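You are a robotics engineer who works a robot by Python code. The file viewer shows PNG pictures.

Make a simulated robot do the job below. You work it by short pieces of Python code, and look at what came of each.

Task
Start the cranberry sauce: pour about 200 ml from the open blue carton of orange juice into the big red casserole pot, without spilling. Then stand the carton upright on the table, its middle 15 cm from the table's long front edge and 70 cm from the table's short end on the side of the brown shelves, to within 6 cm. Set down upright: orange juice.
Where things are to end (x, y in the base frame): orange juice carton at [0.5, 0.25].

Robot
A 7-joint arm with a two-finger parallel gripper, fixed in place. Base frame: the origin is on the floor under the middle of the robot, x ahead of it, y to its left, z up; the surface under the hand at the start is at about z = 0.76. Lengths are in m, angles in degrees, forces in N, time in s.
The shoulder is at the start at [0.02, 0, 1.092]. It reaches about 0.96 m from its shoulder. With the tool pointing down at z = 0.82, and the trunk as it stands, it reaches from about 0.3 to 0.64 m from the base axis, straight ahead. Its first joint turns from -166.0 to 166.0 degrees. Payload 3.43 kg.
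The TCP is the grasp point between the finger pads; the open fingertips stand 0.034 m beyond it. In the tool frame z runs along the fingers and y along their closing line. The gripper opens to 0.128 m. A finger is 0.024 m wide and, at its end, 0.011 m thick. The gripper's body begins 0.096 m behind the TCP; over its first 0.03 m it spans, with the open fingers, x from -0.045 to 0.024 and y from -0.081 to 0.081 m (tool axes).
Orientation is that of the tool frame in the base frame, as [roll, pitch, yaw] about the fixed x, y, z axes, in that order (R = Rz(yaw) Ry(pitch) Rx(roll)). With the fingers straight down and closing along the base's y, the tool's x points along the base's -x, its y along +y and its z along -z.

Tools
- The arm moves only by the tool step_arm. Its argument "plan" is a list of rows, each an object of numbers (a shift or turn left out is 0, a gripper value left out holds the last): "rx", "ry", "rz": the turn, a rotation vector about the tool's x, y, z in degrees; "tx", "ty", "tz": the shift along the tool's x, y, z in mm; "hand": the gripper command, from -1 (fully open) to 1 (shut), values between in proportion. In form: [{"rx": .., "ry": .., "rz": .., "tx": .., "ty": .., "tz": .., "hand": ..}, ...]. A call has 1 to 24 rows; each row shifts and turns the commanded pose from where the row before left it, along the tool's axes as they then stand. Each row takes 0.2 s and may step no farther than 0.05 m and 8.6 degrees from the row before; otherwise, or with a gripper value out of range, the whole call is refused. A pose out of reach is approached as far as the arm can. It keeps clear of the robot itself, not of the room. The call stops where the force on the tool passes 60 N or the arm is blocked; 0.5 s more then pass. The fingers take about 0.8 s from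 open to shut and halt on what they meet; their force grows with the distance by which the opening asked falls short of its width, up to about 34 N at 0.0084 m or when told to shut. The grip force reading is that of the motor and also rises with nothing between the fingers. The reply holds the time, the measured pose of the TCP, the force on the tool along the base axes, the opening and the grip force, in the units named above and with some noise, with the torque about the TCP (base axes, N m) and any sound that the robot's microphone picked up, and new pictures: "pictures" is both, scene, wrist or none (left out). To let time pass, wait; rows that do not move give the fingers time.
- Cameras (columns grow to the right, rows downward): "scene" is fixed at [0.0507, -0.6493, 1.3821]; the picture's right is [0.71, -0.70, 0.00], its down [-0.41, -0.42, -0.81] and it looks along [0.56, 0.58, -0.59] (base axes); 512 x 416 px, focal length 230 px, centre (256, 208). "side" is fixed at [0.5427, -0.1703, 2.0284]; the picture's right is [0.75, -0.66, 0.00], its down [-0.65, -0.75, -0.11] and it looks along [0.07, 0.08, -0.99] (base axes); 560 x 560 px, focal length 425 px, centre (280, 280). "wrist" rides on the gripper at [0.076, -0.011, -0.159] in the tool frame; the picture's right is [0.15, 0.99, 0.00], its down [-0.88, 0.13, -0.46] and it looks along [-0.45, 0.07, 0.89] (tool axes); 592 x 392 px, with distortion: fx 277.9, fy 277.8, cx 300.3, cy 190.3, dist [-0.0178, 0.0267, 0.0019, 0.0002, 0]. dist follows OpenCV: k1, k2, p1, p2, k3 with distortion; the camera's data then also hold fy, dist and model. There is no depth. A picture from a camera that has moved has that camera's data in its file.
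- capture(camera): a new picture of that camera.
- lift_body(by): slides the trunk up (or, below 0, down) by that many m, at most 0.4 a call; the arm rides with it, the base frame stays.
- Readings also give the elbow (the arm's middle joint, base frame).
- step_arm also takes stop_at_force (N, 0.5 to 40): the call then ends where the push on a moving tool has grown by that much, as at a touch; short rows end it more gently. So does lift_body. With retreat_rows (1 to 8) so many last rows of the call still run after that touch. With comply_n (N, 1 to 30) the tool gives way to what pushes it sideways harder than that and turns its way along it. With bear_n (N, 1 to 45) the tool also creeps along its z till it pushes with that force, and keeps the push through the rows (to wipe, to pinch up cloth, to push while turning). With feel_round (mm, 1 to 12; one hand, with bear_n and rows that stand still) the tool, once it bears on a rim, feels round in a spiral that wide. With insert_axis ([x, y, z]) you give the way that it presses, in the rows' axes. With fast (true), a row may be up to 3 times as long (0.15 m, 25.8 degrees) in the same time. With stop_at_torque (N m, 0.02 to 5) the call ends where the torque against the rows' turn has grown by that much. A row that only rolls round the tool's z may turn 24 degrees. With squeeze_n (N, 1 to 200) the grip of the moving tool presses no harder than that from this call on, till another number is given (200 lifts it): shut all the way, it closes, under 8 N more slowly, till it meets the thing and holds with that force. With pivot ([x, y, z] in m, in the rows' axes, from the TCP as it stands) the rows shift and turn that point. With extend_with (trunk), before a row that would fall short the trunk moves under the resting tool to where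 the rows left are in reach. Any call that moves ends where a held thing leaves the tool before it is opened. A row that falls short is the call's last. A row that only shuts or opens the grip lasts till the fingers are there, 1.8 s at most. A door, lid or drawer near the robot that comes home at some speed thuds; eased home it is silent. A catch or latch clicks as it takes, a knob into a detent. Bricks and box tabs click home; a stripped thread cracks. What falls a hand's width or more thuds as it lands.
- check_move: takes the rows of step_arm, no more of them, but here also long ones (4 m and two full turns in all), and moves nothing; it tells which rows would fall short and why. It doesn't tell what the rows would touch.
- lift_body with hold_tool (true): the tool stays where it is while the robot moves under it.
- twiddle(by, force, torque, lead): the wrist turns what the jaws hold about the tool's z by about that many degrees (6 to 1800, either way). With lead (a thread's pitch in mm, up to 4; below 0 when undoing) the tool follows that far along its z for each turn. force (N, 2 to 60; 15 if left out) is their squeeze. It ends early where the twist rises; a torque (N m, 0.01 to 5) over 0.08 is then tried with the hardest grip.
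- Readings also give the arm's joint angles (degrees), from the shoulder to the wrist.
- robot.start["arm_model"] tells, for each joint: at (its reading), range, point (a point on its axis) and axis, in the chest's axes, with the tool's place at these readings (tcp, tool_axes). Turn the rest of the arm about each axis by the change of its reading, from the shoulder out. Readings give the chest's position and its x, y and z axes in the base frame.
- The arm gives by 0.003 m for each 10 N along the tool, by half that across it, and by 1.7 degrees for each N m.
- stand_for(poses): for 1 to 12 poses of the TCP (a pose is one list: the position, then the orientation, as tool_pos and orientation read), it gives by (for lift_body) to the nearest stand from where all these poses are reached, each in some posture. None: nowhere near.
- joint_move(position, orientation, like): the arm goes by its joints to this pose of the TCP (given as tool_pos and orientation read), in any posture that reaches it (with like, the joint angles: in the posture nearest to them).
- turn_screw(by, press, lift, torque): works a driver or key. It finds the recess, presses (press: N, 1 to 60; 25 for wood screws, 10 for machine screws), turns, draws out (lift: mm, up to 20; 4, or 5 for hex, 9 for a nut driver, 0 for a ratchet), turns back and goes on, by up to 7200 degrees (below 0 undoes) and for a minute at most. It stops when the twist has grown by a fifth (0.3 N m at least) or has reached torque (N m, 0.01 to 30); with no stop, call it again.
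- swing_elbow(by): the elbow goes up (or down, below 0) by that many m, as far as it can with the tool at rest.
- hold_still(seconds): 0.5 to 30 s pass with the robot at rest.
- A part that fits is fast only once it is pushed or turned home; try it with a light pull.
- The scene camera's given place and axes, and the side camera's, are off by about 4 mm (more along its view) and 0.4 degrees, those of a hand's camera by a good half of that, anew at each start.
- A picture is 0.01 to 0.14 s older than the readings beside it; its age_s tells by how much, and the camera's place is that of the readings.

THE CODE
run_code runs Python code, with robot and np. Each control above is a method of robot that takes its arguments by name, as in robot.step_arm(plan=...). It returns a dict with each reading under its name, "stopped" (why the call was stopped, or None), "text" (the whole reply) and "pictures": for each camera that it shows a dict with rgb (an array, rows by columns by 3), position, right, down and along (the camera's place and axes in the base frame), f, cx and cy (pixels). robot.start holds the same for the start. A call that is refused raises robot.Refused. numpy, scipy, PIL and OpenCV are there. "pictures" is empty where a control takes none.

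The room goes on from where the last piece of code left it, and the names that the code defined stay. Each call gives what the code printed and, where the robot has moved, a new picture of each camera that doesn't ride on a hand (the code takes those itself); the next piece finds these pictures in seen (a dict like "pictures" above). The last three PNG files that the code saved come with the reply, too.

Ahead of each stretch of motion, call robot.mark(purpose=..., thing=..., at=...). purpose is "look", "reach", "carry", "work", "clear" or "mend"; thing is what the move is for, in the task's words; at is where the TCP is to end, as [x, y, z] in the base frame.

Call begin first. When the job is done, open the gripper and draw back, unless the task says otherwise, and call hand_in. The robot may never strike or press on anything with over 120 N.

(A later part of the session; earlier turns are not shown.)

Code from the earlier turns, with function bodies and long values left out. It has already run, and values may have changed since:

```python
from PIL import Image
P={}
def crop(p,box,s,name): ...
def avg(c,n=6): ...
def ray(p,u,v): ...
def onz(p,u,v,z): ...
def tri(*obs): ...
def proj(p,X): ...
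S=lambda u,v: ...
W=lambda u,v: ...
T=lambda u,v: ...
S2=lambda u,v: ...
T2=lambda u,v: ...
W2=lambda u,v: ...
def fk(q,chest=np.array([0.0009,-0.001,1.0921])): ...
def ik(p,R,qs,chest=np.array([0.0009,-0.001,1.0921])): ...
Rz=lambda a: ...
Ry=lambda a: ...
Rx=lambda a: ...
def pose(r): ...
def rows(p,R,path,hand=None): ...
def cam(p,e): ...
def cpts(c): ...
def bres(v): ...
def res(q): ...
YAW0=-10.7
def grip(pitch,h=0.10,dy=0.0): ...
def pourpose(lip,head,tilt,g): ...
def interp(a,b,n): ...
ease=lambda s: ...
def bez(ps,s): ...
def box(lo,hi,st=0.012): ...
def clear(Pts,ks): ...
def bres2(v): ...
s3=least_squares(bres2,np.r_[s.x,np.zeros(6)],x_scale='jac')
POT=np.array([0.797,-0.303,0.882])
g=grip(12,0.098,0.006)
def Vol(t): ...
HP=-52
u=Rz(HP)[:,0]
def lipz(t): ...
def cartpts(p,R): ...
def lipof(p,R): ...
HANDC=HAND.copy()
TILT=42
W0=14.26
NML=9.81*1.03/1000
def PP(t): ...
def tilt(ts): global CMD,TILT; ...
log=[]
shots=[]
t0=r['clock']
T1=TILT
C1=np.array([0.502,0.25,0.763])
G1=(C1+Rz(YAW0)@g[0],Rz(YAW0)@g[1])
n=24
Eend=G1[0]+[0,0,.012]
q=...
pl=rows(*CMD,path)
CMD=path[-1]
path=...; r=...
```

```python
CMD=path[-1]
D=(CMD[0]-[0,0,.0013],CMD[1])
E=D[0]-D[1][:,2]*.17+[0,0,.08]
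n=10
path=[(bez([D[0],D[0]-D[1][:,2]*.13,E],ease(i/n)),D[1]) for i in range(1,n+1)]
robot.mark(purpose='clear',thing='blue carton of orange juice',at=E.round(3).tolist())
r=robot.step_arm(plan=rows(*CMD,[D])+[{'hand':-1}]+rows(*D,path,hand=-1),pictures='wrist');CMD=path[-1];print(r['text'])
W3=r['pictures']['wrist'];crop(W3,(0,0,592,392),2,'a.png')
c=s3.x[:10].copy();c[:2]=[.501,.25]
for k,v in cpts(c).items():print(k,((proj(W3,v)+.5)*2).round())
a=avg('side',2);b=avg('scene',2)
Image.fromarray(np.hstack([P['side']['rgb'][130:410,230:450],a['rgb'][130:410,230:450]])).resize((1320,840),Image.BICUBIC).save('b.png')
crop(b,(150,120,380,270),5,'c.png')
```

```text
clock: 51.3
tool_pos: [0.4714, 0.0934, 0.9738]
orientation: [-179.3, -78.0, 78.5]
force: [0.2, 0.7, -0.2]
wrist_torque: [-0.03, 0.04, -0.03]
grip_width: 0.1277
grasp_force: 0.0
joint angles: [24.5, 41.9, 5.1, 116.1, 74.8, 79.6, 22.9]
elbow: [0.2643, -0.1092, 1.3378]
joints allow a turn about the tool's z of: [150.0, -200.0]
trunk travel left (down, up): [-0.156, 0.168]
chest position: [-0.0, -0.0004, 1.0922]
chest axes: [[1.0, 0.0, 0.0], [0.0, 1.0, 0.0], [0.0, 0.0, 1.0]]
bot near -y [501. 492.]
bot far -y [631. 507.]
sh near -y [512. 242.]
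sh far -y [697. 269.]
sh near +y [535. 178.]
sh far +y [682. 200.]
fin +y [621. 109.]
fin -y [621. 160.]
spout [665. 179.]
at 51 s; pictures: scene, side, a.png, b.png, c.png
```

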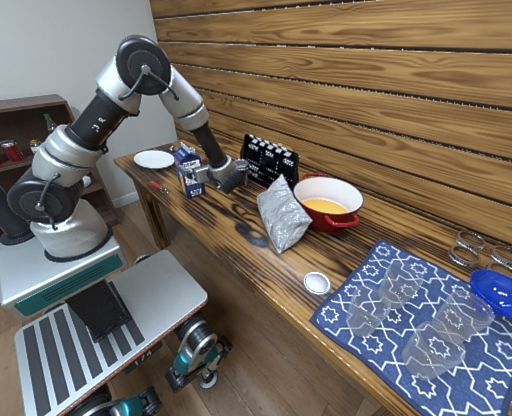

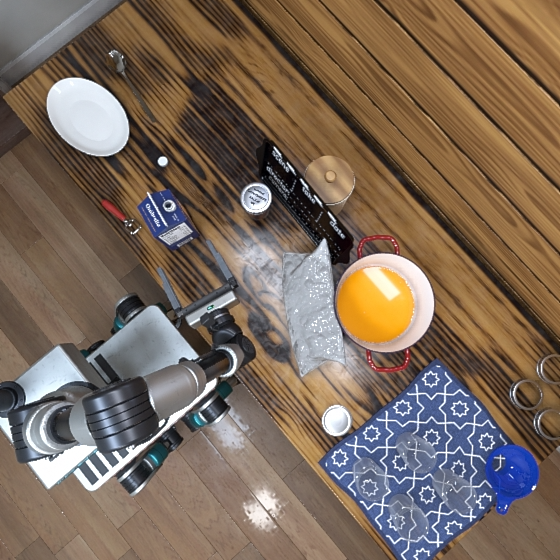

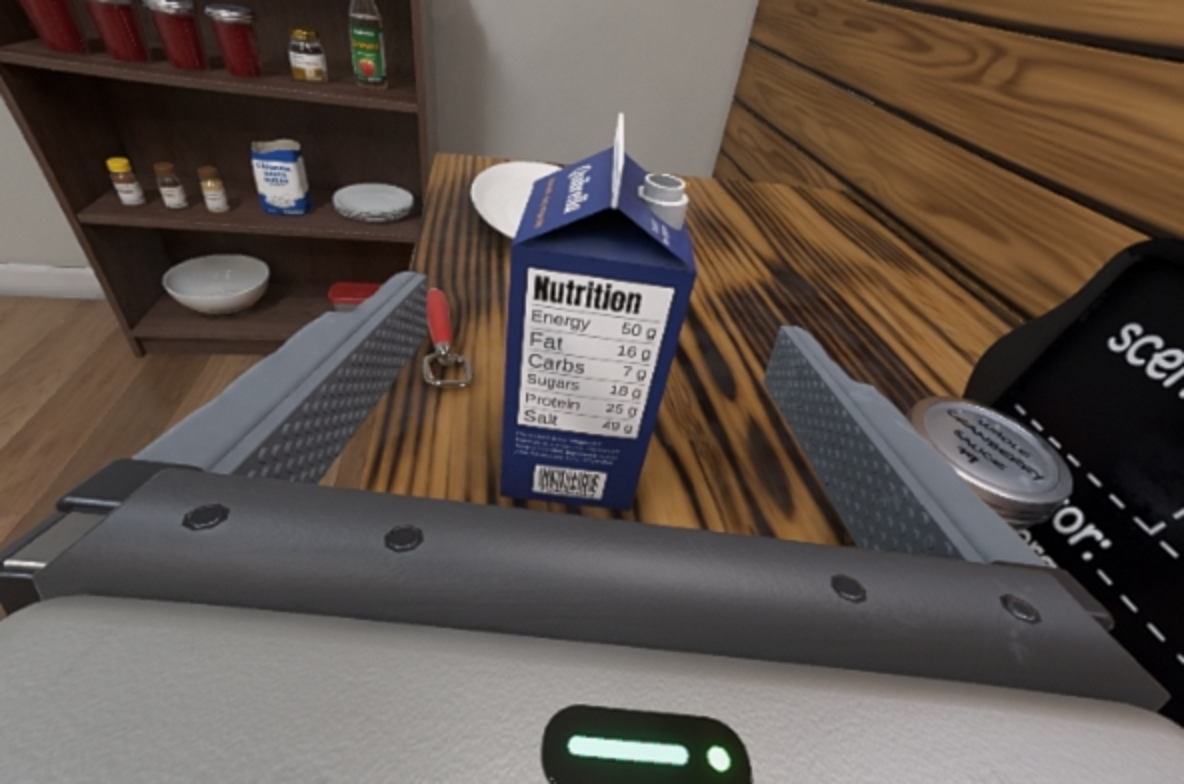

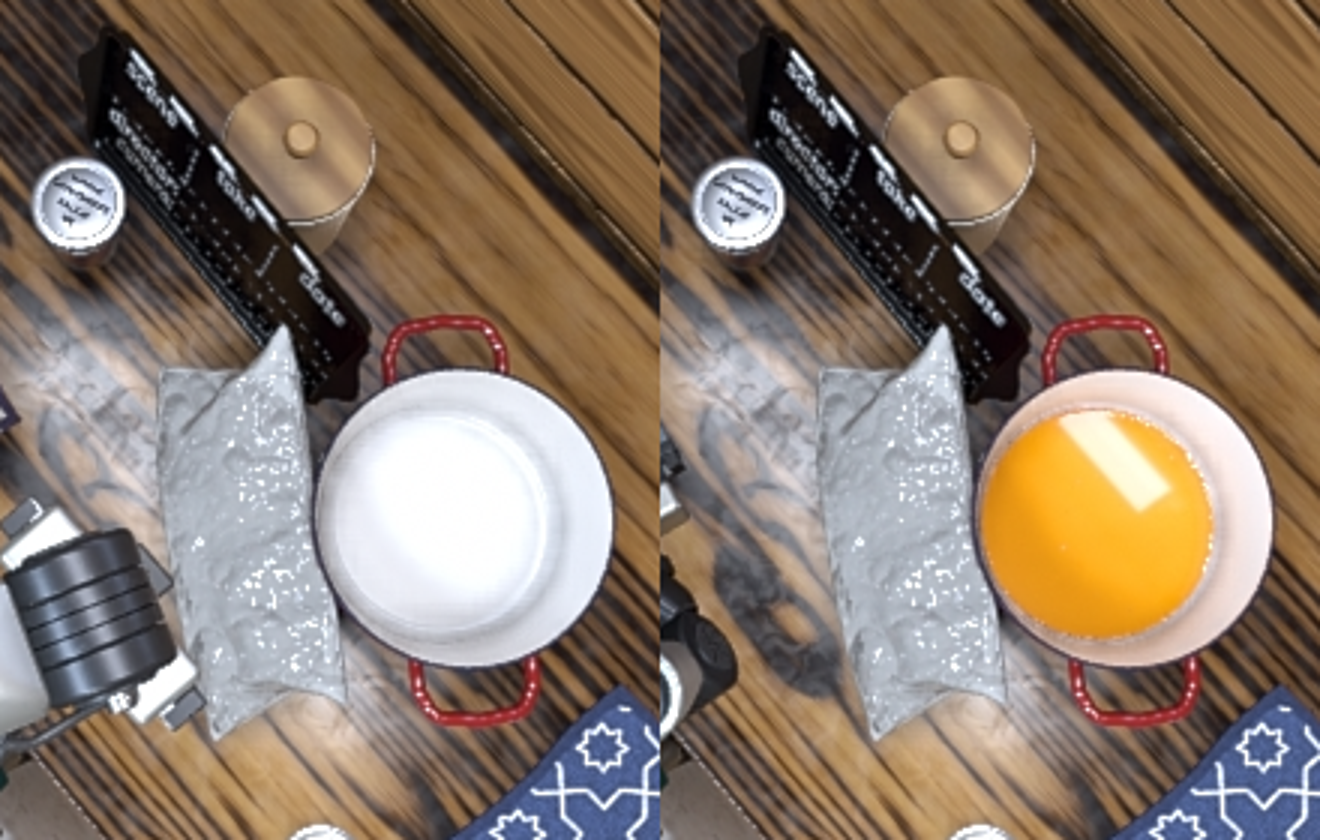

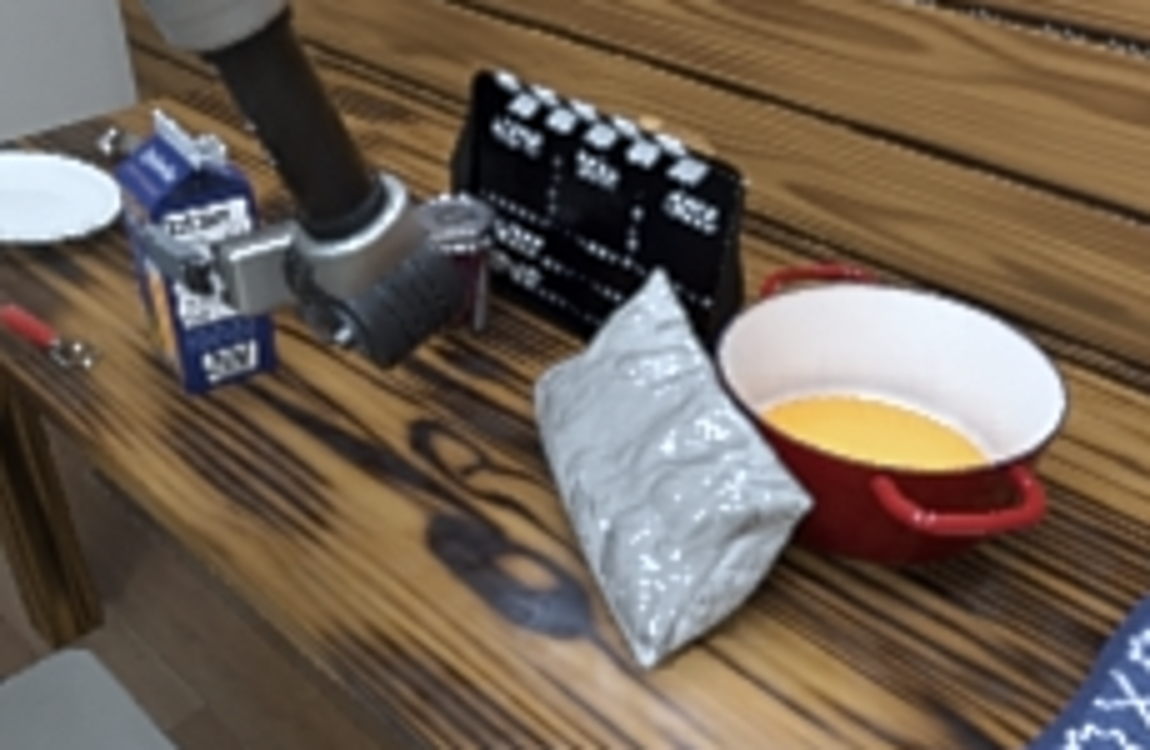

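Request:
hand_in()

```text
Handed in.
```

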